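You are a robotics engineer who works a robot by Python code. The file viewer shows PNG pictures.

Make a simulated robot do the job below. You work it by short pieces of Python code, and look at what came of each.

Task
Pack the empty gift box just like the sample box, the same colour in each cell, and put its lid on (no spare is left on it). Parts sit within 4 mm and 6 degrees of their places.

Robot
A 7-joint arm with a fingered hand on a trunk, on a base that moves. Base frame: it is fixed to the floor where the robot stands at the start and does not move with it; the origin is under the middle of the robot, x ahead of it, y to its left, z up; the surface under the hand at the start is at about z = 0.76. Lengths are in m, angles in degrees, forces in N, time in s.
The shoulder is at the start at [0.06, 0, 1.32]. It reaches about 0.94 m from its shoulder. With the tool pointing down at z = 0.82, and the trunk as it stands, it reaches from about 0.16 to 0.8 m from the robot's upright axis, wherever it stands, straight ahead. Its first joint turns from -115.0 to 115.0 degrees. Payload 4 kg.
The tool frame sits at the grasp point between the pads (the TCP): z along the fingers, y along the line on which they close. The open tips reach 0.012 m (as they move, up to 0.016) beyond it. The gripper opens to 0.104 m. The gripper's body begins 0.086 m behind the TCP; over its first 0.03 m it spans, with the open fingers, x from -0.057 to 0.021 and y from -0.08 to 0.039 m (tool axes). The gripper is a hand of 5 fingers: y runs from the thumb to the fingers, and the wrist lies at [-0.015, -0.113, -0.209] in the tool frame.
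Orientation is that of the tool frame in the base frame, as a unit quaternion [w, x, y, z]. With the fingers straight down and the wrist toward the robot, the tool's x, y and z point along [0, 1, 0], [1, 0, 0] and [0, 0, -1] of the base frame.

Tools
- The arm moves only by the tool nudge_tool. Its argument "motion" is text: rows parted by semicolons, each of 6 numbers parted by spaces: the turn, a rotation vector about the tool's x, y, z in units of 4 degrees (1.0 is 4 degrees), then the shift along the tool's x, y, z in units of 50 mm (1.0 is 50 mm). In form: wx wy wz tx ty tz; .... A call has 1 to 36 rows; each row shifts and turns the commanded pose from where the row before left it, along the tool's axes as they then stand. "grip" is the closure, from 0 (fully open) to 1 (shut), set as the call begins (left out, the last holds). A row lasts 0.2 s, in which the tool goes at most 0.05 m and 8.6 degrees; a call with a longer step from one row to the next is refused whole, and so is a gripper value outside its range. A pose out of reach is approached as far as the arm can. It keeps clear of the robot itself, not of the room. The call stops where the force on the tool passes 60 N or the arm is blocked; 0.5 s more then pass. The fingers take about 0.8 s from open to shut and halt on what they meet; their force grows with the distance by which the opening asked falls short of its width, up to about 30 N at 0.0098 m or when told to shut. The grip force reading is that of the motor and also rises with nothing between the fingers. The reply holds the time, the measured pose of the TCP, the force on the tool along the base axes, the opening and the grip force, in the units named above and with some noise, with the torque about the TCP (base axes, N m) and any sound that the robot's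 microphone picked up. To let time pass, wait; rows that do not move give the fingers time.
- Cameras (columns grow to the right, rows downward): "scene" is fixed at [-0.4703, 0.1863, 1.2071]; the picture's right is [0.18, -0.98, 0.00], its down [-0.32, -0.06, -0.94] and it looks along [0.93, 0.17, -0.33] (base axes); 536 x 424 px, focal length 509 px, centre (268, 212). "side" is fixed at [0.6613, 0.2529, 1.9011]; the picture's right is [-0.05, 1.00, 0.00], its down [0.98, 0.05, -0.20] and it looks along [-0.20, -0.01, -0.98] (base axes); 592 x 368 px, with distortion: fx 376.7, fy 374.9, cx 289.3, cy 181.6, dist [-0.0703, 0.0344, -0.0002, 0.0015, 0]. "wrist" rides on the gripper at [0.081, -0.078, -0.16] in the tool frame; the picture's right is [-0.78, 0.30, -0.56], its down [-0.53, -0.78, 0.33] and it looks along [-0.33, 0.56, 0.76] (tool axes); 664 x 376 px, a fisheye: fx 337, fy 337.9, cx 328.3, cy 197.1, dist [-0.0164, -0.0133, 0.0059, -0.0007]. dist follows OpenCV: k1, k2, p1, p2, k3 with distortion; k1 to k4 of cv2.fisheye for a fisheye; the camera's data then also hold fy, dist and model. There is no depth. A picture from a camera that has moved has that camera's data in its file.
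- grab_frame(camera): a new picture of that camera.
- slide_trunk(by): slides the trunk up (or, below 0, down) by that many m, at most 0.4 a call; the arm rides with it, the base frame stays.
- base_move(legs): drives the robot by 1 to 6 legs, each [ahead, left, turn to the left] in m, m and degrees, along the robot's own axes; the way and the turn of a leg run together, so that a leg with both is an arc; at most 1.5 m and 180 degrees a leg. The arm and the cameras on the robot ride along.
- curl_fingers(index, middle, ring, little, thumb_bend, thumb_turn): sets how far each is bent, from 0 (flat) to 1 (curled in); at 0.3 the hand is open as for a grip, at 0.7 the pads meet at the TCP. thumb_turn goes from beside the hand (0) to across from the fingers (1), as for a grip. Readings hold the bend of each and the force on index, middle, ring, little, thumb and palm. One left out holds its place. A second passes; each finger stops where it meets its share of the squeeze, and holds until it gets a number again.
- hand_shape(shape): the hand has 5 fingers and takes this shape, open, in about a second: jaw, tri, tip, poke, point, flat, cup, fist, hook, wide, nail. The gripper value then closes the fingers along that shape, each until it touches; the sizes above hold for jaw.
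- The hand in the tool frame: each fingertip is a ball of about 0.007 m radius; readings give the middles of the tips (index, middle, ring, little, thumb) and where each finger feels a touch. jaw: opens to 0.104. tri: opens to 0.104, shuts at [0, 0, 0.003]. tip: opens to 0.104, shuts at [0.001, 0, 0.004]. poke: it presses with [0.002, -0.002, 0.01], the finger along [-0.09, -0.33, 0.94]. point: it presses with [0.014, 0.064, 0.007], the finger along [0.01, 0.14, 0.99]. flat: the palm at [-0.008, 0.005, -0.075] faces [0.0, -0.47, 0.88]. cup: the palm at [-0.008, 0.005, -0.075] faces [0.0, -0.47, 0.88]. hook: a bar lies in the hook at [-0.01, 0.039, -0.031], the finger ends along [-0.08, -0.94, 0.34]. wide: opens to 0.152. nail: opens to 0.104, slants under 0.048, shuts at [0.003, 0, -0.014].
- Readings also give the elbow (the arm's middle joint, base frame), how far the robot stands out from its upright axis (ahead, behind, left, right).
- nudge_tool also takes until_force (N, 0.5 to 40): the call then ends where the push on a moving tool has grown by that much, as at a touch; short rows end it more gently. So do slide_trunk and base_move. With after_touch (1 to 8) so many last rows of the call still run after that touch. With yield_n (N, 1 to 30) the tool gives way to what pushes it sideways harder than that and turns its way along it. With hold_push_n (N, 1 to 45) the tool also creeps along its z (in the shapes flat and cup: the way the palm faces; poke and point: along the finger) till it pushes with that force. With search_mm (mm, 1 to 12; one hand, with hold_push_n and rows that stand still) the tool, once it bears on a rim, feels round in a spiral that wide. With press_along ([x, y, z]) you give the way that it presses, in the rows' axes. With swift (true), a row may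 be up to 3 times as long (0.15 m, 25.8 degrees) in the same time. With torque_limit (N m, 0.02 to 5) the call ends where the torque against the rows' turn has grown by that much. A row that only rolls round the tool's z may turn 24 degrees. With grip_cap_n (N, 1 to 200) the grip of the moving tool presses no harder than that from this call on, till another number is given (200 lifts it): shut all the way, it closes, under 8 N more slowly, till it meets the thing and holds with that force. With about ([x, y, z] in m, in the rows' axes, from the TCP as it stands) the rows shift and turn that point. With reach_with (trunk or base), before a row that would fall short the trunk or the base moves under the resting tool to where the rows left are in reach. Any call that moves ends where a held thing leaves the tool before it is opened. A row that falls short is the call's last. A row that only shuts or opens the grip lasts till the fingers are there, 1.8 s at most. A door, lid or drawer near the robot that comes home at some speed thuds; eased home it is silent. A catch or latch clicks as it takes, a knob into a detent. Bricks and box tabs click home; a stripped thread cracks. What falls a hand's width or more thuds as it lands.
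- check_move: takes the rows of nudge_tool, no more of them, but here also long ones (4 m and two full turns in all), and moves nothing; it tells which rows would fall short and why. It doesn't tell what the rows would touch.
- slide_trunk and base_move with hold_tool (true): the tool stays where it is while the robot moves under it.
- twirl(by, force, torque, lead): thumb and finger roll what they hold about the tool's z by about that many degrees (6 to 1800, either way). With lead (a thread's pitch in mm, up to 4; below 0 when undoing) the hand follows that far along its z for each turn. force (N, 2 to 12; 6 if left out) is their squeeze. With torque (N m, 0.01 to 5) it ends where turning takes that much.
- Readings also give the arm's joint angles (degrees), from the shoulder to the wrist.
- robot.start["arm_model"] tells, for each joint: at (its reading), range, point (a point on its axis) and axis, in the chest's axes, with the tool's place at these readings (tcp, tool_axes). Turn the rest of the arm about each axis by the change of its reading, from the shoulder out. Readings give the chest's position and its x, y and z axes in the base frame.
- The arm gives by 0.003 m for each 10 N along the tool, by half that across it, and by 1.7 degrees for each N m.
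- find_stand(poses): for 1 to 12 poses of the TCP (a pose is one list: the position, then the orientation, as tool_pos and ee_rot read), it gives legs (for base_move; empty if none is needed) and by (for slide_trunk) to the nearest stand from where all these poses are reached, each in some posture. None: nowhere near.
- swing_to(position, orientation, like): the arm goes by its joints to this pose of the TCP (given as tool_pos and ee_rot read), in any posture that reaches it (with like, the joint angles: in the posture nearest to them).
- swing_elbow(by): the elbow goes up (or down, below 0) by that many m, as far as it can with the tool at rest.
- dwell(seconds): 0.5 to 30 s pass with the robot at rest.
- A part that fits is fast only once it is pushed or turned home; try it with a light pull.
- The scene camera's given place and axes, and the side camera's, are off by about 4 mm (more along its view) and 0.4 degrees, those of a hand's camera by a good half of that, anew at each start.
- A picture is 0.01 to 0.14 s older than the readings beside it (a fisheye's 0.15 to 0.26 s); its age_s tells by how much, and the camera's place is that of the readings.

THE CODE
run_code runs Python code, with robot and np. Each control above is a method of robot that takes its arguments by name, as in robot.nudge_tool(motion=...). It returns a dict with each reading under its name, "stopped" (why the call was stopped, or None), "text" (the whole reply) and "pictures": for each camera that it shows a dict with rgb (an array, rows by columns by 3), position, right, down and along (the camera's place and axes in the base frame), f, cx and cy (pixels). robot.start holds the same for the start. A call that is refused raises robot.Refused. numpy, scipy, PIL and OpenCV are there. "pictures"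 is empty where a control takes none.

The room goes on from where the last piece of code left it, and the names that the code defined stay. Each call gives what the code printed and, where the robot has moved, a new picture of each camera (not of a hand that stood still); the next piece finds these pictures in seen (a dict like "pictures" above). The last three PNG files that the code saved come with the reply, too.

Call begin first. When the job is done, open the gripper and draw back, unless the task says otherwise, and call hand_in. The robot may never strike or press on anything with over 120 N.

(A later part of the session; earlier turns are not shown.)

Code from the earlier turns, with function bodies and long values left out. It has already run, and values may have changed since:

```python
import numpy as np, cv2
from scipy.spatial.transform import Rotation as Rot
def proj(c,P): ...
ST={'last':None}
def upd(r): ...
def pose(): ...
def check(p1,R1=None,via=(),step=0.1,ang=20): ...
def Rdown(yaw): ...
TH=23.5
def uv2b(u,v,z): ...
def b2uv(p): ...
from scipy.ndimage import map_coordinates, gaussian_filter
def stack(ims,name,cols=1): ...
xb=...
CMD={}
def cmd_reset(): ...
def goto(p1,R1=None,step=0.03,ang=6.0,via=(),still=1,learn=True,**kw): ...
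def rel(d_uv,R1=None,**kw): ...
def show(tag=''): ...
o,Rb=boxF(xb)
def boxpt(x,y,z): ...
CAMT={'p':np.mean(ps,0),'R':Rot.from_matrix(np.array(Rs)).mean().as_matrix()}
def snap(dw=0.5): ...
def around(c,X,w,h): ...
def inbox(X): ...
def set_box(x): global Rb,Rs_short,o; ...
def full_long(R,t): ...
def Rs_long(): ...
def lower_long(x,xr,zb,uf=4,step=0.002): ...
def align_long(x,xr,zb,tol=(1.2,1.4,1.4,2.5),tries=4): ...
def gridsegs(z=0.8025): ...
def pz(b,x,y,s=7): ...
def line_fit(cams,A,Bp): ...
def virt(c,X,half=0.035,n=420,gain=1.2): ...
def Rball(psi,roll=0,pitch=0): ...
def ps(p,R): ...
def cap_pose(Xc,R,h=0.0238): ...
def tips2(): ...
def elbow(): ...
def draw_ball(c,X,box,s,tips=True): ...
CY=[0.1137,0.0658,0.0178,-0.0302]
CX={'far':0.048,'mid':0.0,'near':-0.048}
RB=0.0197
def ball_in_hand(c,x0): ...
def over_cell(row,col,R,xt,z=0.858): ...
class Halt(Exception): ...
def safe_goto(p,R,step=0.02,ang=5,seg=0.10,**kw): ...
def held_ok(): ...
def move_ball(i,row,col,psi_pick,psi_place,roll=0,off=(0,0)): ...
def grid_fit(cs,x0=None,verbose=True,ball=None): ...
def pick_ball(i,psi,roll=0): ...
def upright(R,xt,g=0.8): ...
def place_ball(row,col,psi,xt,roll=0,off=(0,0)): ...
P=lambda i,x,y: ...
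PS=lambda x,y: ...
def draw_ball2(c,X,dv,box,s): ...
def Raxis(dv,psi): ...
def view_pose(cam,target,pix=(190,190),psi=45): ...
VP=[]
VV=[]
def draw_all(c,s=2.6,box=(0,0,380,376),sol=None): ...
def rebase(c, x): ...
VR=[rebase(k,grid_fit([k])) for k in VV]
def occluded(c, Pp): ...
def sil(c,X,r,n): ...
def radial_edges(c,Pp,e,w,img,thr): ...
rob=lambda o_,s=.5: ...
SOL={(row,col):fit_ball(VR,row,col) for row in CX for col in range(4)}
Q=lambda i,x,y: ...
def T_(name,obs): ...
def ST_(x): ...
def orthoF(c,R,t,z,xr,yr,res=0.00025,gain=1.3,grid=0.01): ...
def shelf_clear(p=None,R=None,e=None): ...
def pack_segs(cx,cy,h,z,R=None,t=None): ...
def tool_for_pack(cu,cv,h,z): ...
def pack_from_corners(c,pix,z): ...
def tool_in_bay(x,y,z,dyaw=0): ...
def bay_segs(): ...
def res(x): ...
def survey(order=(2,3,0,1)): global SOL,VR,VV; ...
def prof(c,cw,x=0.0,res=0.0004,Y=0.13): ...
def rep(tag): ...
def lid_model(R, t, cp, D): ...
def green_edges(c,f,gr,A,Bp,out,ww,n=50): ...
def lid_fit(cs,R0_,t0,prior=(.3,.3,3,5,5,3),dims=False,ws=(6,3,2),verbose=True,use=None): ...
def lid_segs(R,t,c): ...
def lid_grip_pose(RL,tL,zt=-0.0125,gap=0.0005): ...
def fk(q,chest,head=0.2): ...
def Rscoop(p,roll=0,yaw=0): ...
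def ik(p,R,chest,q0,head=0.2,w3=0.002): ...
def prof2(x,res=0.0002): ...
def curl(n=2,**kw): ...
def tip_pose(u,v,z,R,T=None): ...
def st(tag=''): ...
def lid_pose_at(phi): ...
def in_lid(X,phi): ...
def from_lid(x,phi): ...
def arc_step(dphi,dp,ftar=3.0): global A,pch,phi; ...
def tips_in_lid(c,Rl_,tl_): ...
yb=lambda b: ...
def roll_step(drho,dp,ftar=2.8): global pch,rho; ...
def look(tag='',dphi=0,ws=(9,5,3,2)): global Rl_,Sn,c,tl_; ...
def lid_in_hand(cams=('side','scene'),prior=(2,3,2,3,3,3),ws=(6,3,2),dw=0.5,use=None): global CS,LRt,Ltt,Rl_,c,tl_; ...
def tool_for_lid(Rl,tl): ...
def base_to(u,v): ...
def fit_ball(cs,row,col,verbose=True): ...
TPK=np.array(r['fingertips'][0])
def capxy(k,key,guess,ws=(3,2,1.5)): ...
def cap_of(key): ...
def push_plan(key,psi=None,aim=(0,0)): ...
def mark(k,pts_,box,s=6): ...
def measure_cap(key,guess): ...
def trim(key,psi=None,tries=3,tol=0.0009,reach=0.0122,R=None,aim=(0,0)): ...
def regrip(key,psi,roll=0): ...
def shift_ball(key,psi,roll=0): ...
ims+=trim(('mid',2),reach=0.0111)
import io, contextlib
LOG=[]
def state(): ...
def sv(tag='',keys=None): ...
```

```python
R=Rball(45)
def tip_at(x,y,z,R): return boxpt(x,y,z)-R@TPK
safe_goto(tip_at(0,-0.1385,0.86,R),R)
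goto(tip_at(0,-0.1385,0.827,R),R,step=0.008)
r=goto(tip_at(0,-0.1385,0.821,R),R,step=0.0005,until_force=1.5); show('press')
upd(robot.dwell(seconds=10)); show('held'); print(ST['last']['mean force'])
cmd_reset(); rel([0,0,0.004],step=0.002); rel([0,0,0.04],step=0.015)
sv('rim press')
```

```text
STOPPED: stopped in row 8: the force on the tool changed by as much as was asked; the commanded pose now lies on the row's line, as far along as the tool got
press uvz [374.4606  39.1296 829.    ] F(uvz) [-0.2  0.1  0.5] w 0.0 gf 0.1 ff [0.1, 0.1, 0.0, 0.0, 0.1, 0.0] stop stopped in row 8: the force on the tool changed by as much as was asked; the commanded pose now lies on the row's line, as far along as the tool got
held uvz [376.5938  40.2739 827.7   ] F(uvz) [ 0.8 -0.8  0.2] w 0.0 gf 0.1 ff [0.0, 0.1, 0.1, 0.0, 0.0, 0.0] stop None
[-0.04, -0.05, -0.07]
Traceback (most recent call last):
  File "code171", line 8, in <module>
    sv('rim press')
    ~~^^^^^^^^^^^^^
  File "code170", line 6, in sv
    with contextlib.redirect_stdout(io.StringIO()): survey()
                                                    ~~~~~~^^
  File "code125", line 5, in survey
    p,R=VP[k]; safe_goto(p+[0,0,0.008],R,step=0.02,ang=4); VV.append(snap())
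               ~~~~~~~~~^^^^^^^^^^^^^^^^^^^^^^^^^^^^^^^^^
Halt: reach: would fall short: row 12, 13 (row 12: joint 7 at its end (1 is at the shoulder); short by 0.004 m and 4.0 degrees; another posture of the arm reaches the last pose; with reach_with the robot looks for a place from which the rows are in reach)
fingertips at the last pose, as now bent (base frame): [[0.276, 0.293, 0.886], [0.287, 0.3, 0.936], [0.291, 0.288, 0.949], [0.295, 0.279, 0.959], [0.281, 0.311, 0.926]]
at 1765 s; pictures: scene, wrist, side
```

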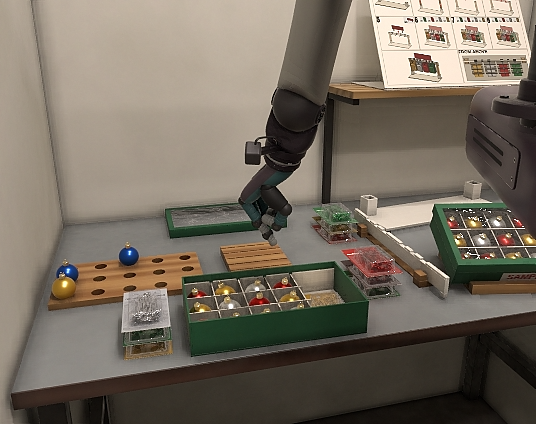

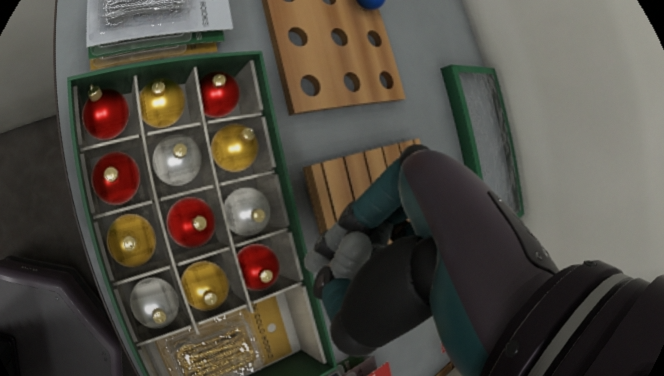

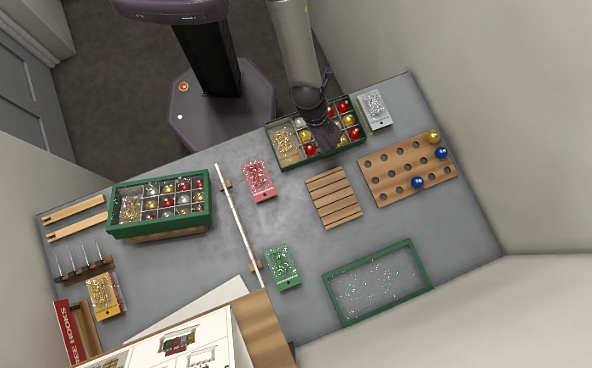

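```python
print(ST['last']['joint angles'],ST['last']['elbow'],ST['last']['chest position'])
print([(j['range']) for j in robot.start['arm_model']['joints']] if 'joints' in robot.start['arm_model'] else robot.start['arm_model'])
for p,R in VP:
    print((b2uv(p)).round(3), Rot.from_matrix(Rdown(TH).T@R).as_euler('ZXY',degrees=True).round(1))
```

```text
[-67.4, 64.5, -17.8, 91.5, -102.4, -10.5, 99.6] [0.1368, 0.1891, 1.4181] [-0.0433, -0.0992, 1.2682]
{'at': [14.73, 44.49, 19.74, 127.07, 22.13, -29.45, -28.12], 'range': [[-112.0, 112.0], [-18.0, 155.0], [-147.0, 147.0], [2.0, 152.0], [-164.0, 164.0], [-115.0, 115.0], [-172.0, 172.0]], 'point': [[0.0583, -0.0006, -0.0998], [0.0581, -0.0007, 0.0002], [0.1292, -0.0194, 0.0752], [0.295, -0.0632, 0.2502], [0.3151, -0.0371, 0.1431], [0.3578, 0.0182, -0.0844], [0.4, 0.0182, -0.1402]], 'axis': [[0.0014, 0.0005, -1.0], [0.2542, 0.9672, 0.0009], [0.6768, -0.1785, 0.7142], [0.0059, 0.9714, 0.2372], [0.1795, 0.2323, -0.9559], [0.376, 0.8817, 0.2849], [0.6033, 0.0004, -0.7975]], 'slides': [False, False, False, False, False, False, False], 'tcp': [0.4716, 0.0333, -0.2934], 'tool_axes': [[0.0001, 1.0, 0.0005], [1.0, -0.0001, 0.0018], [0.0018, 0.0005, -1.0]]}
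()
[0.426 0.163 0.874] [-40.8  15.3  -8.2]
[0.371 0.157 0.882] [  9.8  18.1 -17.8]
[0.455 0.18  0.857] [-70.7   6.    1.2]
[0.447 0.166 0.854] [-48.   27.3   4.1]
at 1765 s; pictures: none, as the robot has not moved
```

```python
elbow()
upd(robot.swing_elbow(by=-0.08)); elbow(); show()
for k in (0,1): print(check(VP[k][0]+[0,0,0.008],VP[k][1]))
```

```text
elbow [0.201 0.119 1.418] [-67.4, 64.5, -17.8, 91.5, -102.4, -10.5, 99.6]
  elbow [0.114 0.208 1.34 ] [-89.0, 78.9, -49.5, 91.3, -77.0, -35.2, 99.2]
 uvz [424.9584 163.2916 880.9   ] F(uvz) [ 0.  -0.9 -0.9] w 0.0 gf 0.1 ff [0.0, 0.0, 0.1, 0.0, 0.0, 0.0] stop None
every row is in reach
fingertips at the last pose, as now bent (base frame): [[0.323, 0.319, 0.88], [0.332, 0.325, 0.931], [0.345, 0.319, 0.942], [0.355, 0.316, 0.95], [0.318, 0.33, 0.923]]
would fall short: row 3 (row 3: joint 7 at its end (1 is at the shoulder); short by 0.011 m and 9.0 degrees; another posture of the arm reaches the last pose; with reach_with the robot looks for a place from which the rows are in reach)
fingertips at the last pose, as now bent (base frame): [[0.277, 0.292, 0.887], [0.288, 0.299, 0.937], [0.292, 0.287, 0.95], [0.296, 0.279, 0.96], [0.281, 0.31, 0.927]]
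at 1766 s; pictures: scene, wrist, side
```

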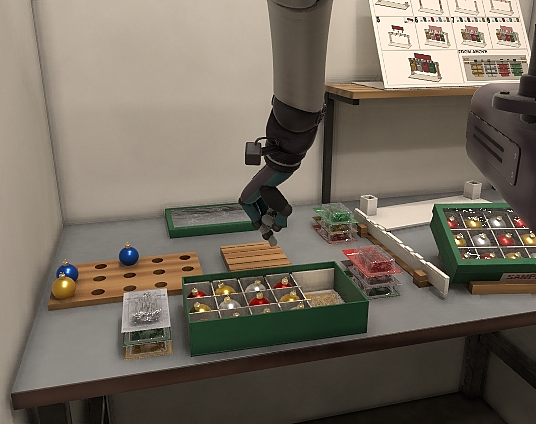

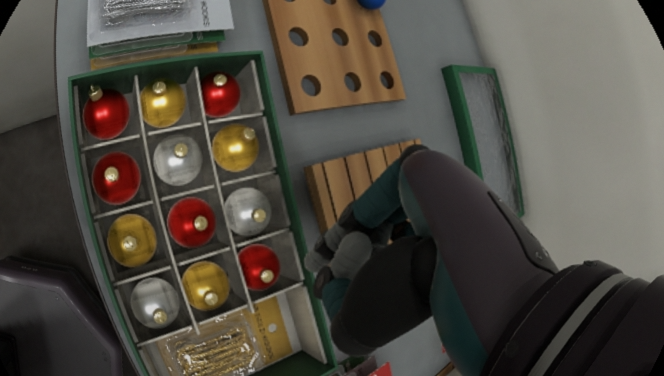

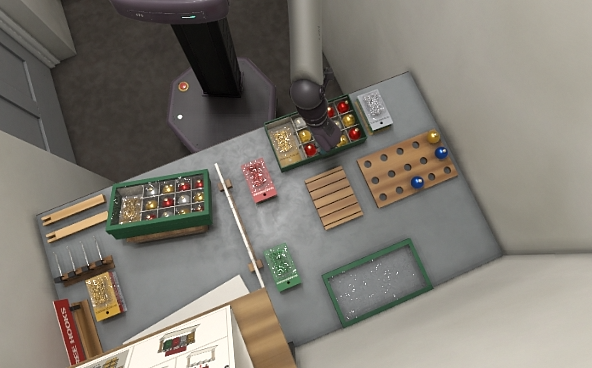

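```python
import linecache
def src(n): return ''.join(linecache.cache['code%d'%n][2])
import re
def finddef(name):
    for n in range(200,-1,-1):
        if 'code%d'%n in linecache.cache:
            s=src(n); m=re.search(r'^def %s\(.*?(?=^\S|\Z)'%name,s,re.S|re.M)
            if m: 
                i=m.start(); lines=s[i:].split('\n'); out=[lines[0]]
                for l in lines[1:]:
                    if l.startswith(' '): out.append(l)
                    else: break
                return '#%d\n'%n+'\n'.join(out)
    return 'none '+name
for n in ['goto','rel','safe_goto','settle','cmd_reset','upd','pose','check','setgrip','curl','base_to','upright','held_ok']: print(finddef(n))
ch=np.array(ST['last']['chest position']); hd=ST['last']['robot x, y, heading'][2]; print(hd)
q=np.array(ST['last']['joint angles'])
for q0 in (q, np.r_[q[:4],q[4]+180,-q[5],q[6]-180], np.array([-50,60,10,92,60,20,-80.])):
    for k in (0,1,2,3):
        qq,e=ik(VP[k][0]+[0,0,0.008],VP[k][1],ch,q0,hd,w3=0.02); print(k,qq.round(0),round(e,1))
```

```text
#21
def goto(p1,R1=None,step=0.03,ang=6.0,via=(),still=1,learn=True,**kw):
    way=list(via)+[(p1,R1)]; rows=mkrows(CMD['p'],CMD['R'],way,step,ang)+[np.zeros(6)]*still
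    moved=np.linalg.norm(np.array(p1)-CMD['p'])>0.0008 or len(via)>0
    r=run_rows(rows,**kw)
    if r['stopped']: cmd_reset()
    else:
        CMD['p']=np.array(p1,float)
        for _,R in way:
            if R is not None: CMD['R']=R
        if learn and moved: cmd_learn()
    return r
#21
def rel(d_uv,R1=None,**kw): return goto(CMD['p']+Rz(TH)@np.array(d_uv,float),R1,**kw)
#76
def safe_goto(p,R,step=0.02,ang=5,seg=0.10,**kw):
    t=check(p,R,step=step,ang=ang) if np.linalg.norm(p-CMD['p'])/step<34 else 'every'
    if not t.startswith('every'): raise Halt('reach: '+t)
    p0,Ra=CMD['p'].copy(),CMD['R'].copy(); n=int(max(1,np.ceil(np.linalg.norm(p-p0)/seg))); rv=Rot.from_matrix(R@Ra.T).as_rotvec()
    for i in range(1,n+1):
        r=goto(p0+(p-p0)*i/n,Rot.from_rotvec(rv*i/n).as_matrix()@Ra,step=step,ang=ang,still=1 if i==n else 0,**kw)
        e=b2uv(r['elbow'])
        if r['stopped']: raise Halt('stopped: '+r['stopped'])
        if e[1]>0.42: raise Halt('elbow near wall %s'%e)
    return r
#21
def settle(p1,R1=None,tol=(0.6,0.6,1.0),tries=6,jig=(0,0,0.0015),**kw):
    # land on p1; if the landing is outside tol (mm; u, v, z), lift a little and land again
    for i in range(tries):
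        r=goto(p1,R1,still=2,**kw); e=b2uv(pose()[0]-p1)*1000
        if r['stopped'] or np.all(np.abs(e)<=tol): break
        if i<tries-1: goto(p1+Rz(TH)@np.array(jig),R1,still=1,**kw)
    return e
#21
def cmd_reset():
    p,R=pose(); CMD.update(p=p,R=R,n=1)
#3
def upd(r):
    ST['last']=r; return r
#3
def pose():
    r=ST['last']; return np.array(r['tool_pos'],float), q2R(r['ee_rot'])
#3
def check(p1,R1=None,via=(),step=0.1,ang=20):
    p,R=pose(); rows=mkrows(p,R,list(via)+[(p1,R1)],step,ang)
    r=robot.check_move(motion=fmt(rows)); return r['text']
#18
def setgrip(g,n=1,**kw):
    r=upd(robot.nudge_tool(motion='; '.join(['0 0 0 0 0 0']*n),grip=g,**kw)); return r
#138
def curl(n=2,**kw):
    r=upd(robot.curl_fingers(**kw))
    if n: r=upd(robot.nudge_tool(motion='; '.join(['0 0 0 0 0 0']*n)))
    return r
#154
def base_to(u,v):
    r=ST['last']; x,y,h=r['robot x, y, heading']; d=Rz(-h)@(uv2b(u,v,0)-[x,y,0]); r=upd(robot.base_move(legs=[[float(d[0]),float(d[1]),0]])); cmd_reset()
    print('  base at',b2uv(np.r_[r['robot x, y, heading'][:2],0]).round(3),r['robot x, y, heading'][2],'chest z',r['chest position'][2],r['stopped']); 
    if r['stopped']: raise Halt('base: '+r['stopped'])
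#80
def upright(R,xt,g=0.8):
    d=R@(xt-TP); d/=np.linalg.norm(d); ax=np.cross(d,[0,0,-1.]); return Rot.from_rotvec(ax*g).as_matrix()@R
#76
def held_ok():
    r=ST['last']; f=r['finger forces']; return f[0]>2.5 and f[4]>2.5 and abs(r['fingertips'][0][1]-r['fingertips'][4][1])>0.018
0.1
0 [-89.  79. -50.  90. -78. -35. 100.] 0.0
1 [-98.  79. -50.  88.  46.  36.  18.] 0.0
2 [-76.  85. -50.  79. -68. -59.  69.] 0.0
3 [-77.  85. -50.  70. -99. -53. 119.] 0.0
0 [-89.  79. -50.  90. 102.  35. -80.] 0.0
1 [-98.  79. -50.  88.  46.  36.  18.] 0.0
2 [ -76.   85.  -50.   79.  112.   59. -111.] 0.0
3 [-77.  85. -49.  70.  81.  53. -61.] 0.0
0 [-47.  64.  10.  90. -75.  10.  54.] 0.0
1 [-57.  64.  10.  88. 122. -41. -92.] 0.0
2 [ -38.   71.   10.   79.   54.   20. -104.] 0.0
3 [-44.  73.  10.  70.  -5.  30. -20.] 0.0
at 1766 s; pictures: none, as the robot has not moved
```

```python
cmd_reset(); R=VP[0][1]; P=uv2b(0.43,0.16,1.02)
safe_goto(P,R); q=np.array(ST['last']['joint angles']); print(q)
qq,e=ik(P,R,np.array(ST['last']['chest position']),np.r_[q[:4],q[4]+180,-q[5],q[6]-180],hd,w3=0.02); print(qq.round(0),e)
quat=Rot.from_matrix(R).as_quat(); quat=[float(quat[3]),*map(float,quat[:3])]
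upd(robot.swing_to(position=[float(x) for x in P],orientation=quat,like=[float(x) for x in qq])); show(); elbow(); cmd_reset()
sv('after wrist swing'); elbow()
```

```text
[-94.8  64.7 -61.9  96.6 -96.4 -44.2 111.7]
[-94.  66. -62.  96.  84.  45. -68.] 1.2052882183125462e-12
 uvz [ 430.1338  161.1503 1020.    ] F(uvz) [-0.6 -0.7  0.9] w 0.0 gf 0.0 ff [0.0, 0.0, 0.1, 0.0, 0.0, 0.0] stop None
  elbow [0.083 0.19  1.434] [-92.8, 62.0, -57.9, 96.3, 80.4, 41.2, -67.6]
-- after wrist swing box [373.8 180.4] -0.06
  f0  -2.5   3.1 t-10.8   8.9 | f1   3.3   3.2 t  9.8  12.2 | f2   0.8  -2.9 t  0.1  -6.6 | f3  -3.0  -2.6 t -6.3  -5.4
  m0  -3.4   3.1 t -9.9  10.4 | m1   1.0   3.0 t -1.0   7.3 | m2   0.7   0.9 t  4.5  -0.7 | m3  -3.2  -2.9 t -5.8  -8.6
  n0  -2.6   3.2 t -9.9  12.1 | n1  -2.7   0.5 t -4.9   1.4 | n2  -2.1   0.3 t -2.9   0.9 | n3   0.3  -3.0 t  1.1  -8.7
  elbow [0.094 0.212 1.376] [-92.2, 72.3, -39.7, 88.9, 26.6, 30.7, 30.7]
at 1788 s; pictures: scene, wrist, side
```

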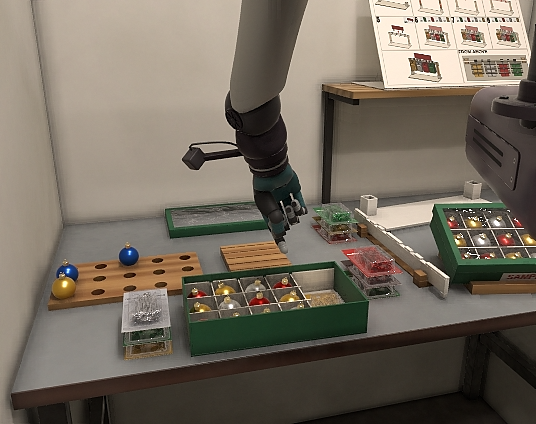

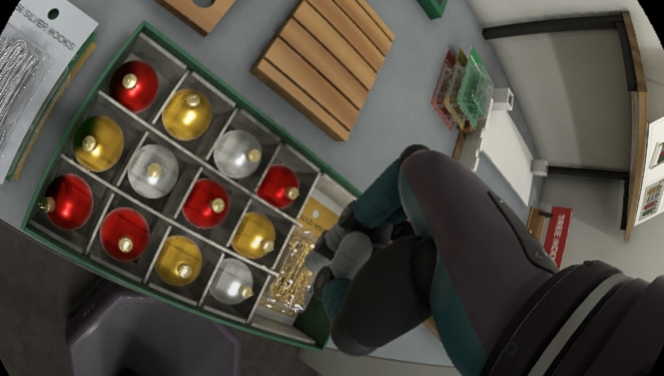

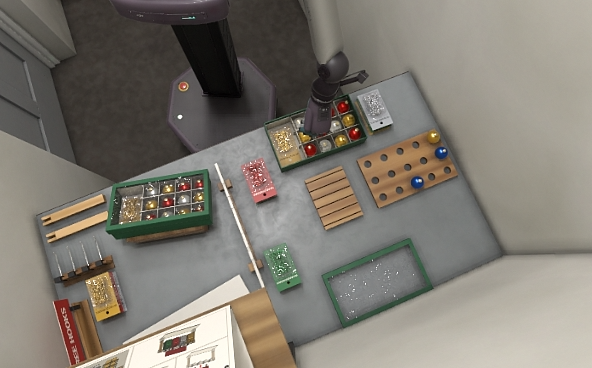

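```python
def fit_cap_big(cs,X,dv0,colr='R'):
    I=[{'R':k['_f'][...,1],'G':k['_f'][...,2],'S':k['_f'][...,0]-k['_f'][...,2]}[colr] for k in cs]
    best=[]
    for ax in np.arange(-40,41,1.):
        for ay in np.arange(-40,41,1.):
            dv=Rb@Rot.from_rotvec(np.radians([-ay,ax,0])).apply([0,0,1.])
            if dv@dv0<np.cos(np.radians(14)): continue
            a=np.cross(dv,[1,0,0]); a/=np.linalg.norm(a); b=np.cross(dv,a); t=np.linspace(0,2*np.pi,10,endpoint=False)[:,None]; e=np.cos(t)*a+np.sin(t)*b
            Pn=np.r_[X+dv*0.025+e*0.0035,X+dv*0.022+e*0.0035,X+dv*0.0235+e*0.001]
            best.append((sum(np.minimum(map_coordinates(im,proj(k,Pn)[:,::-1].T,order=1,mode='nearest'),120).mean() for k,im in zip(cs,I)),ax,ay,dv))
    b=max(best,key=lambda z:z[0]); print('tilt',b[1:3]); return b[3]
X,dv=SOL[('near',0)]; dv=fit_cap_big(VR,X,Rb@Rot.from_rotvec(np.radians([-31,-14,0])).apply([0,0,1.])); SOL[('near',0)]=(X,dv)
stack([draw_ball2(k,X,dv,around(k,X+[0,0,0.01],110,110),4) for k in VR],'a.png',cols=4)
fdir=np.array([-0.09,-0.33,0.94]); fdir/=np.linalg.norm(fdir)
ax=np.cross(fdir,[0,0,1.]); RV=Rball(45)@Rot.from_rotvec(ax/np.linalg.norm(ax)*np.arccos(fdir[2])).as_matrix(); print(RV@fdir)
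for x,y in ((-.06,.13),(.06,.13),(.06,-.05),(-.06,-.05)): print(check(tip_at(x,y,0.809,RV),RV))
```

```text
tilt (np.float64(-16.0), np.float64(30.0))
[ 0.  0. -1.]
every row is in reach
fingertips at the last pose, as now bent (base frame): [[0.165, 0.411, 0.809], [0.172, 0.386, 0.854], [0.186, 0.375, 0.859], [0.196, 0.368, 0.864], [0.159, 0.393, 0.849]]
every row is in reach
fingertips at the last pose, as now bent (base frame): [[0.275, 0.459, 0.81], [0.282, 0.434, 0.854], [0.296, 0.423, 0.859], [0.307, 0.416, 0.865], [0.269, 0.441, 0.85]]
every row is in reach
fingertips at the last pose, as now bent (base frame): [[0.347, 0.294, 0.809], [0.354, 0.269, 0.854], [0.368, 0.258, 0.859], [0.378, 0.251, 0.864], [0.34, 0.276, 0.85]]
every row is in reach
fingertips at the last pose, as now bent (base frame): [[0.237, 0.246, 0.809], [0.244, 0.221, 0.853], [0.258, 0.21, 0.859], [0.268, 0.203, 0.864], [0.231, 0.228, 0.849]]
at 1788 s; pictures: scene, wrist, side, a.png
```

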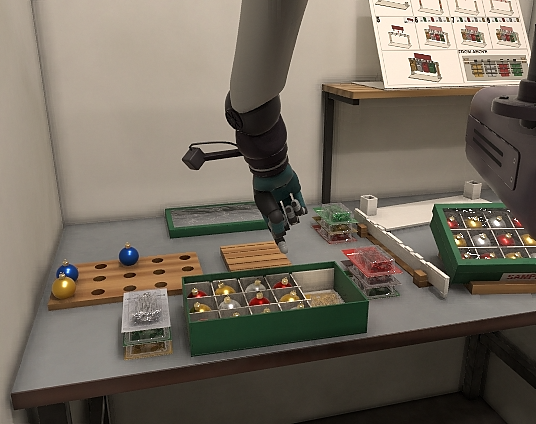

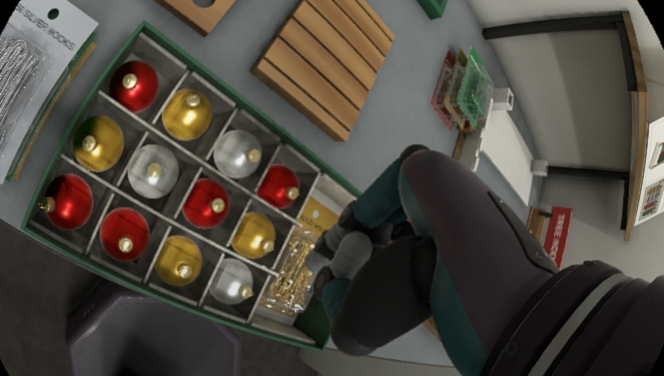

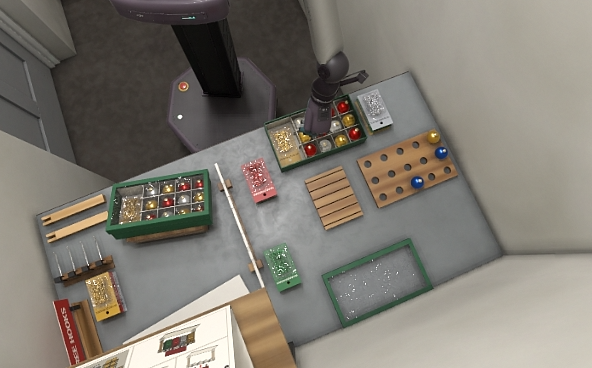

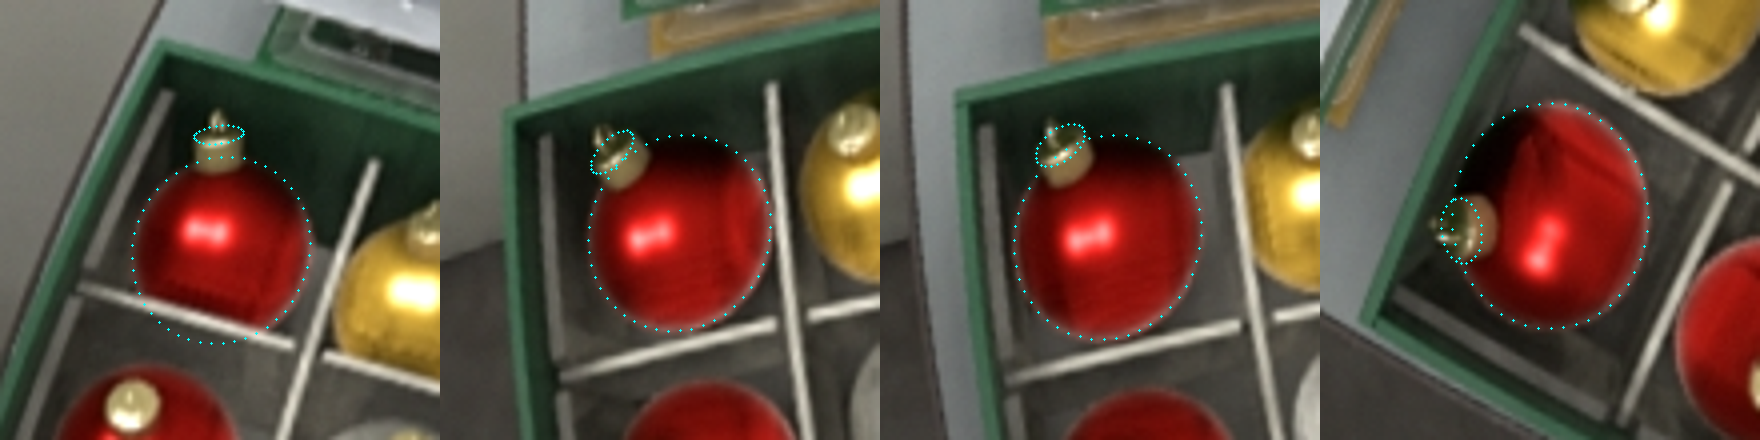

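```python
def ff0(): return ST['last']['finger forces'][0]
X,dv=SOL[('near',0)]; d=Rb@np.array([5,-6,0.]); d/=np.linalg.norm(d); Z=np.array([0,0,1.])
def tp(th,ph0=-2): 
    ph=np.radians(ph0)+0.738*th; return X+d*RB*th+(RB+0.007)*(np.sin(ph)*d+np.cos(ph)*Z)-RV@TPK
safe_goto(tp(0)+[0,0,0.05],RV); goto(tp(0)+[0,0,0.006],RV,step=0.008)
dz=0.0015
for i in range(8):
    goto(tp(0)+[0,0,dz],RV,step=0.001,still=1,learn=False); print(round(dz*1000,1),'z',((pose()[0]-tp(0))*1000).round(1),ST['last']['finger forces'][0],ST['last']['fingertips'][0])
    if ff0()>=0.4: break
    dz-=0.0005
if ff0()>=0.4:
    ths=np.radians(np.linspace(0,21,8))[1:]
    goto(tp(ths[-1])+[0,0,dz],RV,via=[(tp(t)+[0,0,dz],RV) for t in ths[:-1]],step=0.002,still=1,learn=False); show('dragged')
rel([0,0,0.008],step=0.004); rel([0,0,0.04],step=0.015)
sv('n0 dragged')
X,dv=SOL[('near',0)]; stack([draw_ball2(k,X,dv,around(k,X+[0,0,0.01],110,110),4) for k in VR],'a.png',cols=4)
```

```text
1.5 z [ 0.1 -0.3  1.7] 0.0 [0.0029, 0.0, 0.0028]
1.0 z [ 0.3 -0.4  1.6] 0.0 [0.0029, 0.0, 0.0028]
0.5 z [ 0.5 -0.9 -0.1] 0.0 [0.0029, 0.0, 0.0028]
0.0 z [ 0.4 -0.9 -0.2] 0.0 [0.0029, 0.0, 0.0028]
-0.5 z [ 0.8 -0.8 -0.1] 0.3 [0.0029, 0.0, 0.0028]
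-1.0 z [-0.2  0.5 -0.7] 1.1 [0.0018, -0.0001, 0.0034]
dragged uvz [332.6006 286.4325 811.4   ] F(uvz) [ 0.2 -0.1  2.4] w 0.0 gf 0.0 ff [1.8, 0.0, 0.0, 0.0, 0.0, 0.0] stop None
    touch: [[0.0032, 0.001, 0.0085], -, -, -, -]
Traceback (most recent call last):
  File "code178", line 15, in <module>
    sv('n0 dragged')
    ~~^^^^^^^^^^^^^^
  File "code170", line 6, in sv
    with contextlib.redirect_stdout(io.StringIO()): survey()
                                                    ~~~~~~^^
  File "code125", line 5, in survey
    p,R=VP[k]; safe_goto(p+[0,0,0.008],R,step=0.02,ang=4); VV.append(snap())
               ~~~~~~~~~^^^^^^^^^^^^^^^^^^^^^^^^^^^^^^^^^
Halt: reach: would fall short: row 12, 13 (row 12: joint 7 at its end (1 is at the shoulder); short by 0.005 m and 4.0 degrees; another posture of the arm reaches the last pose; with reach_with the robot looks for a place from which the rows are in reach)
fingertips at the last pose, as now bent (base frame): [[0.276, 0.292, 0.886], [0.286, 0.299, 0.936], [0.29, 0.287, 0.948], [0.294, 0.279, 0.959], [0.28, 0.311, 0.926]]
at 1812 s; pictures: scene, wrist, side
```

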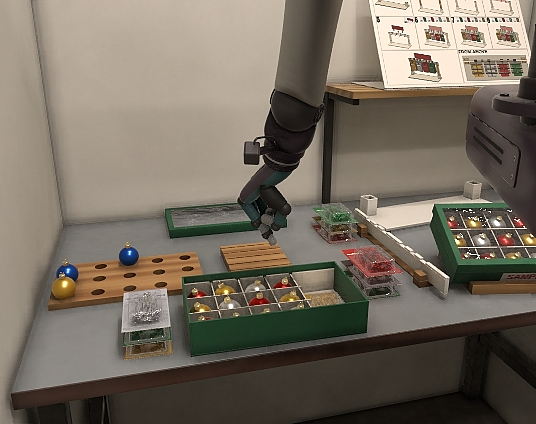

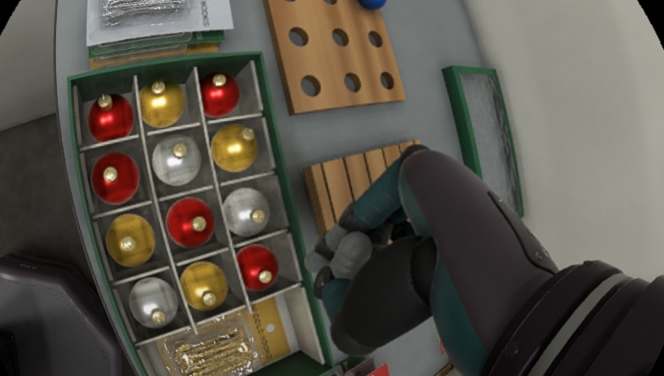

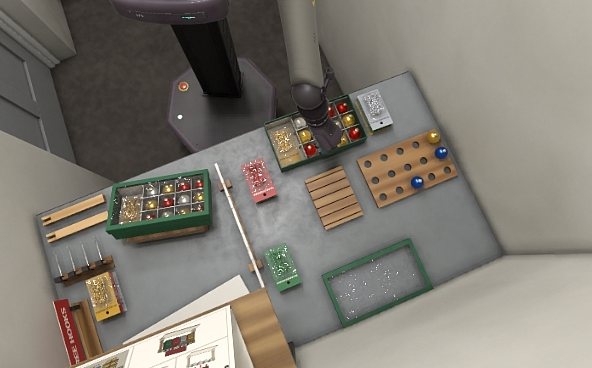

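```python
def quat_of(R):
    q=Rot.from_matrix(R).as_quat(); return [float(q[3]),*map(float,q[:3])]
def fix_wrist():
    R=VP[0][1]; P=uv2b(0.43,0.16,1.02)
    if CMD['p'][2]<0.86: rel([0,0,0.87-CMD['p'][2]],step=0.015)
    safe_goto(P,R,step=0.04)
    upd(robot.swing_to(position=[float(x) for x in P],orientation=quat_of(R),like=[-94.,66.,-62.,96.,84.,45.,-68.])); cmd_reset()
def survey(order=(2,3,0,1),guess=None):
    global VV,VR,SOL
    VV=[]
    for k in order:
        p,R=VP[k]
        try: safe_goto(p+[0,0,0.008],R,step=0.02,ang=4)
        except Halt as e:
            if 'joint' not in str(e): raise
            fix_wrist(); safe_goto(p+[0,0,0.008],R,step=0.02,ang=4)
        VV.append(snap())
    set_box(grid_fit(VV)); VR=[rebase(k,grid_fit([k],verbose=False)) for k in VV]
    SOL={(row,col):fit_ball(VR,row,col) for row in CX for col in range(4)}
elbow()
sv('n0 dragged'); elbow()
X,dv=SOL[('near',0)]; stack([draw_ball2(k,X,dv,around(k,X+[0,0,0.01],110,110),4) for k in VR],'a.png',cols=4)
```

```text
elbow [0.171 0.154 1.4  ] [-75.7, 68.0, -29.2, 91.0, -92.3, -18.6, 97.2]
-- n0 dragged box [373.7 180.4] -0.1
  f0  -2.5   3.0 t-10.8   9.2 | f1   3.4   3.2 t  9.4  12.6 | f2   0.8  -2.9 t -0.2  -6.6 | f3  -3.0  -2.7 t -6.4  -5.4
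  m0  -3.5   3.1 t -9.7  10.6 | m1   1.0   3.0 t -1.1   7.3 | m2   0.7   0.9 t  4.5  -0.8 | m3  -3.2  -2.9 t -5.7  -8.6
  n0   1.1  -2.3 t -5.3  17.1 | n1  -2.7   0.6 t -5.0   1.3 | n2  -2.1   0.3 t -2.9   0.9 | n3   0.3  -3.0 t  1.3  -8.5
  elbow [0.027 0.248 1.282] [-104.7, 88.7, -62.3, 88.6, 65.8, 45.1, 8.3]
at 1832 s; pictures: scene, wrist, side, a.png
```

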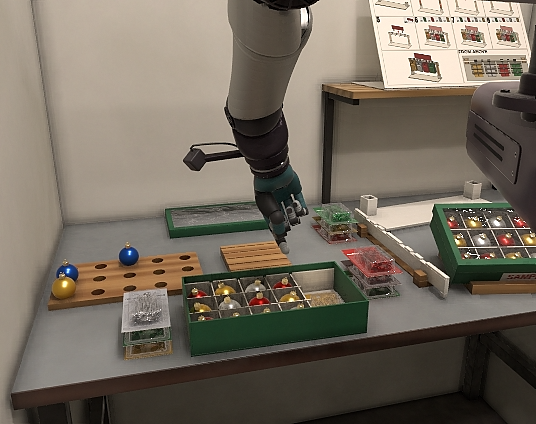

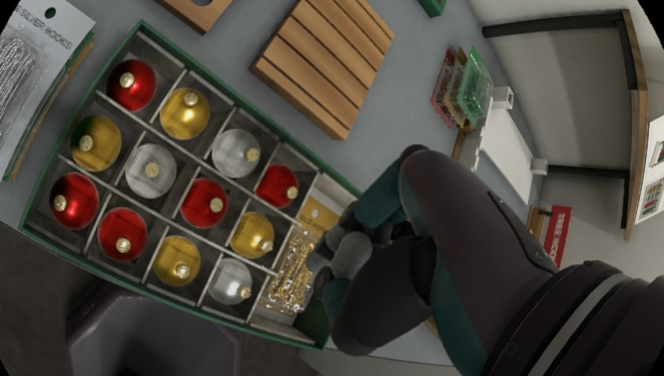

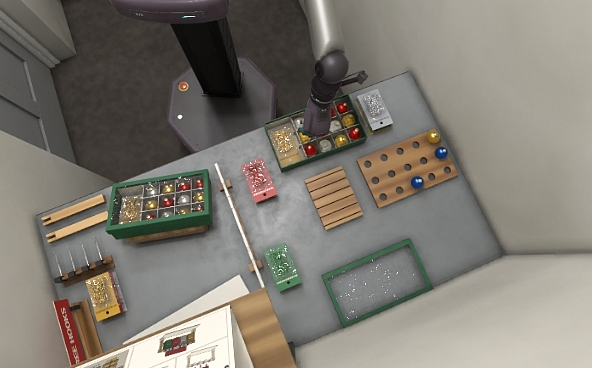

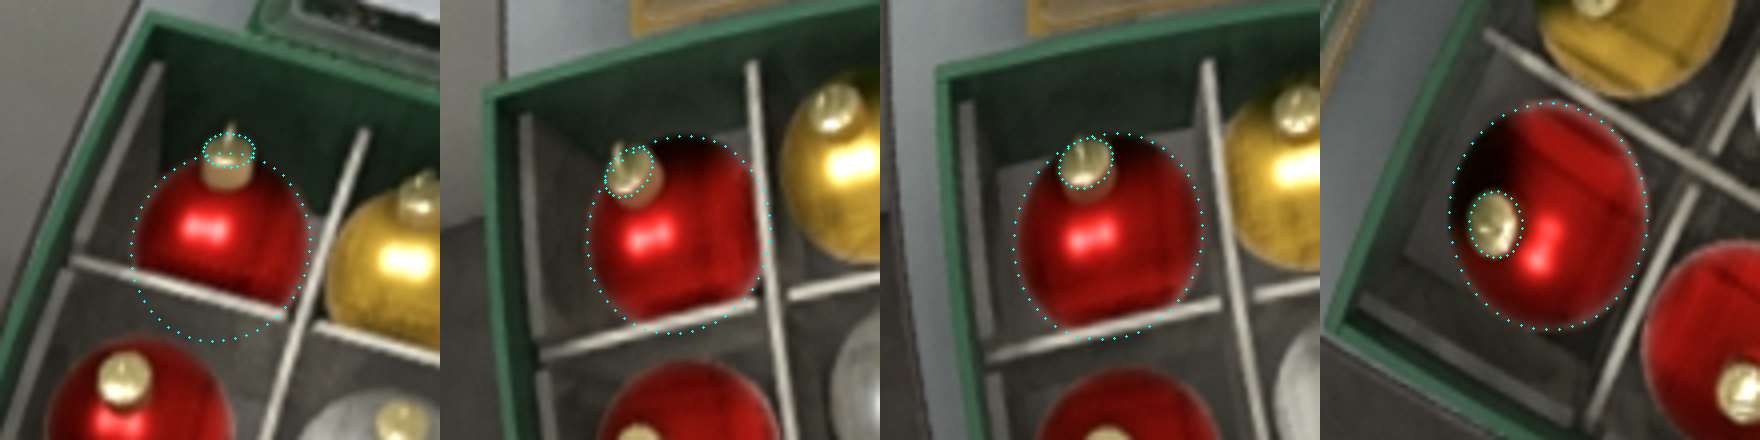

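```python
HC=26.2; RBm=19.7
def lims(key):
    xl,xh={'far':(-2.8,3.35),'mid':(-3.3,3.0),'near':(-2.65,2.5)}[key[0]]
    if key==('far',0): xl=-2.5
    if key==('far',3): xl=-3.0
    if key==('mid',0): xl=-3.45
    return np.array([[xl,xh],[-2.7 if key==('far',3) else -2.9,3.1]])
def bstate(key):
    X,dv=SOL[key]; return ((inbox(X)-[CX[key[0]],CY[key[1]],0])*1000)[:2],(Rb.T@dv)[:2]   # offset mm, sin(tilt)
def sim(key,o,s,ct):
    L=lims(key); o1=o+(ct-(o+HC*s))*RBm/(RBm+HC); o1=np.clip(o1,np.minimum(L[:,0],o),np.maximum(L[:,1],o)); return o1,(ct-o1)/HC
def tipfor(o,s,d):
    dv=np.r_[s,np.sqrt(1-s@s)]; a=np.cross(dv,[1,0,0]); a/=np.linalg.norm(a); b=np.cross(dv,a); t=np.linspace(0,2*np.pi,72)[:,None]; e=np.cos(t)*a+np.sin(t)*b
    Pn=np.concatenate([np.r_[o,0]+dv*h+4.8*e for h in (26.2,25.7,25.2,24.5,23.5)]); al=s@d
    z=max(27.4,26.5*np.sqrt(1-al*al)+11.8*al); c=o+HC*s
    for r in np.arange(15,5,-0.05):
        T=np.r_[c-d*r,z]
        if np.linalg.norm(Pn-T,axis=1).min()<7: break
    return T
PB=dict(xy=np.zeros(2),r=-0.3); PL=[]
def cellpt(key,T): return boxpt(CX[key[0]]+T[0]/1000,CY[key[1]]+T[1]/1000,0.7824+T[2]/1000)
def room(key,T):
    x=CX[key[0]]*1000+T[0]; y=CY[key[1]]*1000+T[1]; return min(74-abs(x),137-y)
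def push(key,ct,run=2.5,dry=False):
    o,s=bstate(key); ct=np.array(ct,float); c=o+HC*s; d=ct-c; n=np.linalg.norm(d); d/=n; o1,s1=sim(key,o,s,ct)
    T0=tipfor(o,s,d); T1=tipfor(o1,s1,d); om,sm=sim(key,o,s,(c+ct)/2); Tm=tipfor(om,sm,d); d3=np.r_[d,0]
    while run>1.2 and room(key,T0-d3*run)<8.5: run-=0.1
    Ts=T0-d3*run; rm=room(key,Ts)
    print('  %s%d cap %s -> %s  tip from %s room %.1f'%(key[0][0],key[1],c.round(1),ct.round(1),Ts.round(1),rm),end='')
    if rm<8.2: print(' NO ROOM'); return False
    if dry: print(); return True
    tp_=np.array(ST['last']['fingertips'][0]); cor=np.r_[PB['xy']-PB['r']*d,0]; W=lambda T:cellpt(key,T+cor)-RV@tp_
    far=np.linalg.norm((CMD['p']-W(Ts))[:2])>0.002
    if CMD['p'][2]<0.832: rel([0,0,0.836-CMD['p'][2]],step=0.012,still=0)
    safe_goto(W(Ts)*[1,1,0]+[0,0,0.838],RV,ang=6,step=0.025)
    tp_=np.array(ST['last']['fingertips'][0]); goto(W(Ts)+[0,0,0.008],RV,step=0.008,still=1); goto(W(Ts),RV,step=0.003,still=1)
    if ff0()>0.45: print(' touched at start',ff0()); rel([0,0,0.025],step=0.008); return False
    goto(W(T1),RV,via=[(W(Tm),RV)] if n>4 else (),step=0.001,still=2,learn=False); p,Rn=pose(); act=(Rb.T@(p+Rn@np.array(ST['last']['fingertips'][0])-cellpt(key,T1)))*1000; f=ff0()
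    goto(CMD['p']-Rb@d3*0.0015+[0,0,0.026],RV,via=[(CMD['p']-Rb@d3*0.0015+[0,0,0.003],RV)],step=0.007,still=0,learn=False)
    print(' read err',act.round(1),'ff',f); PL.append(dict(key=key,c0=c,ct=ct,d=d,act=act,cor=cor,res=None))
    SOL[key]=(cellpt(key,np.r_[o1,0]),Rb@np.r_[s1,np.sqrt(1-s1@s1)]); return True
def results():
    last={}
    for p in PL:
        if p['res'] is None: p['res']='x'; last[p['key']]=p
    for k,p in last.items():
        o,s=bstate(k); p['res']=o+HC*s-p['ct']; d=p['d']; nrm=np.array([-d[1],d[0]])
        print('  %s%d dir %4.0f len %4.1f err along %5.1f lat %5.1f | read along %5.1f lat %5.1f'%(k[0][0],k[1],np.degrees(np.arctan2(d[1],d[0])),np.linalg.norm(p['ct']-p['c0']),p['res']@d,p['res']@nrm,p['act'][:2]@d,p['act'][:2]@nrm))
TW={('far',0):(0,1),('far',1):(1,-1),('far',2):(1,1),('far',3):(1,1),('mid',0):(0,1),('mid',1):(0,1),('mid',2):(1,1),('mid',3):(1,1),('near',0):(1,-1),('near',1):(0,-1),('near',2):(0,-1),('near',3):(1,1)}
def slip_target(key,thf=4.0):
    a,sg=TW[key]; o,s=bstate(key); L=lims(key)[a]; Lt,Lo=(L[1],L[0]) if sg>0 else (L[0],L[1]); U=Lt-sg*RBm*np.radians(thf)
    if abs(o[a]-Lo)<0.35: Lo=o[a]
    ct=o+HC*s; ct[a]=Lo+HC*np.sin((Lo-U)/RBm); return ct
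for key in [('far',2),('far',3),('mid',3),('near',3),('mid',0),('far',0)]: push(key,slip_target(key))
push(('near',0),(5.0,0.0))
rel([0,0,0.02],step=0.01); sv('round 1'); results()
```

```text
f2 cap [ 0.7 -5.9] -> [ 0.7 -9.1]  tip from [ 0.7  8.2 27.7] room 25.3 read err [ 0.9 -1.1 -0. ] ff 0.1
  f3 cap [-5.9 -5.1] -> [-5.9 -8.5]  tip from [-5.9  9.  27.5] room 31.9 read err [ 0.2 -0.3 -0.5] ff 0.0
  m3 cap [-5.8 -6.8] -> [-5.8 -9. ]  tip from [-5.8  7.3 28. ] room 68.2 read err [ 2.1 -0.3  0.7] ff 0.1
  n3 cap [ 0.8 -6.9] -> [ 0.8 -9.3]  tip from [ 0.8  7.2 27.9] room 26.8 read err [ 1.9  1.2 -0.4] ff 0.1
  m0 cap [-7.8  7.8] -> [-10.2   7.8]  tip from [ 6.2  7.8 28.1] room 15.5Traceback (most recent call last):
  File "code180", line 54, in <module>
    for key in [('far',2),('far',3),('mid',3),('near',3),('mid',0),('far',0)]: push(key,slip_target(key))
                                                                               ~~~~^^^^^^^^^^^^^^^^^^^^^^
  File "code180", line 35, in push
    safe_goto(W(Ts)*[1,1,0]+[0,0,0.838],RV,ang=6,step=0.025)
    ~~~~~~~~~^^^^^^^^^^^^^^^^^^^^^^^^^^^^^^^^^^^^^^^^^^^^^^^
Halt: reach: would fall short: row 6 (row 6: joint 5, 7 at its end (1 is at the shoulder); short by 0.023 m and 1.0 degrees; another posture of the arm reaches the last pose; with reach_with the robot looks for a place from which the rows are in reach)
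fingertips at the last pose, as now bent (base frame): [[0.228, 0.429, 0.836], [0.235, 0.404, 0.881], [0.248, 0.393, 0.886], [0.259, 0.386, 0.891], [0.221, 0.412, 0.877]]
at 1860 s; pictures: scene, wrist, side
```

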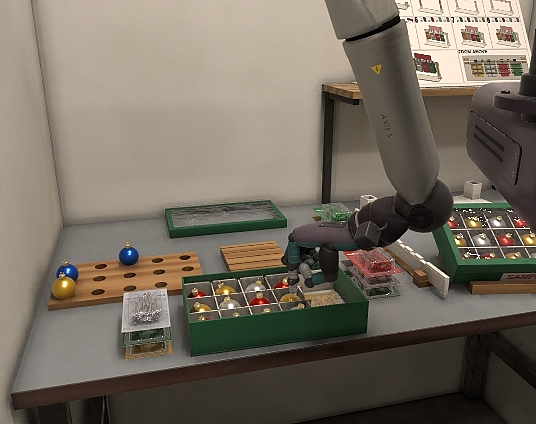

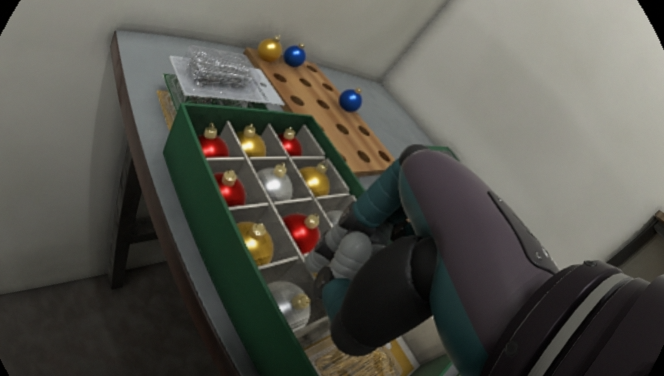

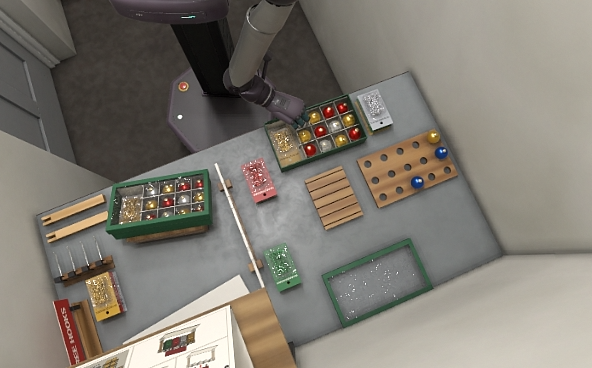

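```python
elbow(); print(finddef('view_pose'))
ch=np.array(ST['last']['chest position'])
cam1=VP[1][0]+VP[1][1]@CAMT['p']; print('cams',[(b2uv(p+R@CAMT['p'])).round(3) for p,R in VP])
for j3 in (-60,-30,0):
    q=np.array([-80,70,j3,95,0,-30,0.])
    print('j3',j3)
    for nm,(p,R) in [('RV n3',(tip_at(-.06,-.04,.81,RV),RV)),('RV f0',(tip_at(.06,.12,.81,RV),RV)),('2',VP[2]),('3',VP[3]),('0',VP[0])]+[('new%d'%ps,view_pose(cam1,boxpt(0,0.04,0.79),psi=ps)) for ps in (30,15,0)]:
        q[2]=j3; q,e=ik(p,R,ch,q,hd,w3=0.05); print('  ',nm,b2uv(p).round(3),q.round(0),round(e,1))
```

```text
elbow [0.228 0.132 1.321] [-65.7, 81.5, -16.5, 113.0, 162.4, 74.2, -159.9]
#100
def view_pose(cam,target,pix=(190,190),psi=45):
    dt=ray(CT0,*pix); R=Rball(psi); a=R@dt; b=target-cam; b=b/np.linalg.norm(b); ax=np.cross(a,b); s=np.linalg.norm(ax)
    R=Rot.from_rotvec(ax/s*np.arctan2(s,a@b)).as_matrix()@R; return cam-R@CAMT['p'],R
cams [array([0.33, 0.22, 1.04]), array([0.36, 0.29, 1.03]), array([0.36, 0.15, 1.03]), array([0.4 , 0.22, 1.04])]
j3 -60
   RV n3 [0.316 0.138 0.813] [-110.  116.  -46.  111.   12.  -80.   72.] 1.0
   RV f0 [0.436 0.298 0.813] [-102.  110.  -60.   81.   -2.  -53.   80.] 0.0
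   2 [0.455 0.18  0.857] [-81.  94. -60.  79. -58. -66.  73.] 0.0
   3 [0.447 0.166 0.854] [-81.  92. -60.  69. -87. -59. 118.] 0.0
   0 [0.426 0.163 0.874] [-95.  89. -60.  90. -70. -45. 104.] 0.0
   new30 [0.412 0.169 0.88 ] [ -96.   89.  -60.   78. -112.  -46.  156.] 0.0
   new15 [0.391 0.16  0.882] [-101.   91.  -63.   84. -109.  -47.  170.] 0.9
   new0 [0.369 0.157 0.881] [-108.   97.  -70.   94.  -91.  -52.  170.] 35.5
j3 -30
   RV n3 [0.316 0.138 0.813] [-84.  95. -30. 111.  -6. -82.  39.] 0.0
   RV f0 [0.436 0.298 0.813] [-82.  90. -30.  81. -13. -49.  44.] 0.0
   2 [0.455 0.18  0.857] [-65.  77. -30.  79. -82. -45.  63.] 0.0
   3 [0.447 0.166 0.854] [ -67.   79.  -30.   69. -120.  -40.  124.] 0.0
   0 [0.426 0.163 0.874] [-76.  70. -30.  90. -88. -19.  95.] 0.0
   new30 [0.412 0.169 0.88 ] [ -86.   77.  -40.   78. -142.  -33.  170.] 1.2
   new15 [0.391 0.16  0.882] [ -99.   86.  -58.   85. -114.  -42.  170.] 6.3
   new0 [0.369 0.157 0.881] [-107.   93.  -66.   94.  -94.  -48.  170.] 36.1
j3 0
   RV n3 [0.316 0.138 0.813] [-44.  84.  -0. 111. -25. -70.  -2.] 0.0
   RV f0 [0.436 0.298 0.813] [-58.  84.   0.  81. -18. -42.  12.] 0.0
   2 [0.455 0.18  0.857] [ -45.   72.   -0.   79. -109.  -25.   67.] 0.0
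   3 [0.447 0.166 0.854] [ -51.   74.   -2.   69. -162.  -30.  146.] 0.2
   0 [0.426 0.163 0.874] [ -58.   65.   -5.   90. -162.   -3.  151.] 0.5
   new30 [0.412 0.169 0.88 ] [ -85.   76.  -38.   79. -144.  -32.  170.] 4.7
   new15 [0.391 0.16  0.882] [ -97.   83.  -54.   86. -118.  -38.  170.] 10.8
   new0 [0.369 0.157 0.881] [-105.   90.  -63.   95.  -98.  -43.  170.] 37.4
at 1860 s; pictures: none, as the robot has not moved
```

```python
PHI=uv2b(0.43,0.16,1.02)
def go_high():
    if CMD['p'][2]<0.86: rel([0,0,0.87-CMD['p'][2]],step=0.015,still=0)
    for P in (PHI,CMD['p']*[1,1,0]+[0,0,1.02],uv2b(0.40,0.08,1.02)):
        if check(P,CMD['R'],step=0.04).startswith('every'): safe_goto(P,CMD['R'],step=0.04,seg=0.3); return
    raise Halt('cannot go high')
def swing(P,R,like):
    upd(robot.swing_to(position=[float(x) for x in P],orientation=quat_of(R),like=[float(x) for x in like])); cmd_reset()
    if ST['last']['stopped']: raise Halt('swing '+ST['last']['stopped'])
def fix_wrist(): go_high(); swing(PHI,VP[0][1],[-94.,66.,-62.,96.,84.,45.,-68.])
def to_push():
    go_high(); q,e=ik(PHI,RV,np.array(ST['last']['chest position']),np.array([-75,70,-25,100,-10,-50,35.]),hd,w3=0.05); swing(PHI,RV,q)
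_sv=sv
def sv2(tag):
    j=ST['last']['joint angles']
    if j[5]<0: fix_wrist()
    _sv(tag); results()
to_push(); elbow()
for key in [('mid',0),('far',0)]: push(key,slip_target(key))
push(('near',0),(5.0,0.0)); elbow()
sv2('round 1')
```

```text
elbow [0.188 0.059 1.497] [-59.9, 49.7, -21.9, 113.9, -42.7, -50.6, 36.2]
  m0 cap [-7.8  7.8] -> [-10.2   7.8]  tip from [ 6.2  7.8 28.1] room 15.5 read err [ 0.6 -0.   0.8] ff 0.0
  f0 cap [-7.3  7.1] -> [-8.4  7.1]  tip from [ 6.7  7.1 28.2] room 16.2 read err [ 0.6 -0.5 -0.2] ff 0.1
  n0 cap [-1.2  5.2] -> [5. 0.]  tip from [-11.3  13.6  27.4] room 9.7 read err [ 0.3 -0.3  1.5] ff 0.3
  elbow [0.167 0.186 1.342] [-79.6, 79.1, -10.5, 100.4, -2.0, -55.7, 18.5]
-- round 1 box [373.8 180.3] -0.14
  f0  -3.0   3.2 t-12.2   8.4 | f1   3.3   2.4 t  9.5  10.1 | f2   1.1  -2.9 t  0.1  -9.9 | f3  -2.9  -2.8 t -6.1  -8.1
  m0  -2.3   3.2 t -9.4   9.9 | m1   1.2   2.6 t -0.9   5.8 | m2   0.8   1.2 t  4.5  -0.8 | m3  -2.7  -2.7 t -5.1  -8.9
  n0   3.5  -3.1 t  1.1  13.2 | n1  -2.4   0.7 t -4.8   1.3 | n2  -1.8   0.5 t -3.0   0.9 | n3   0.6  -3.0 t  1.3  -9.2
  f2 dir  -90 len  3.2 err along  -1.7 lat   0.4 | read along   1.1 lat   0.9
  f3 dir  -90 len  3.4 err along  -2.0 lat   0.2 | read along   0.3 lat   0.2
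  m3 dir  -90 len  2.2 err along  -2.3 lat   0.8 | read along   0.3 lat   2.1
  n3 dir  -90 len  2.4 err along  -2.2 lat   0.3 | read along  -1.2 lat   1.9
  m0 dir  180 len  2.4 err along  -3.7 lat   0.3 | read along  -0.6 lat   0.0
  f0 dir  180 len  1.1 err along   0.1 lat   0.2 | read along  -0.6 lat   0.5
  n0 dir  -40 len  8.1 err along  -2.5 lat   1.5 | read along   0.4 lat  -0.0
at 1910 s; pictures: scene, wrist, side
```

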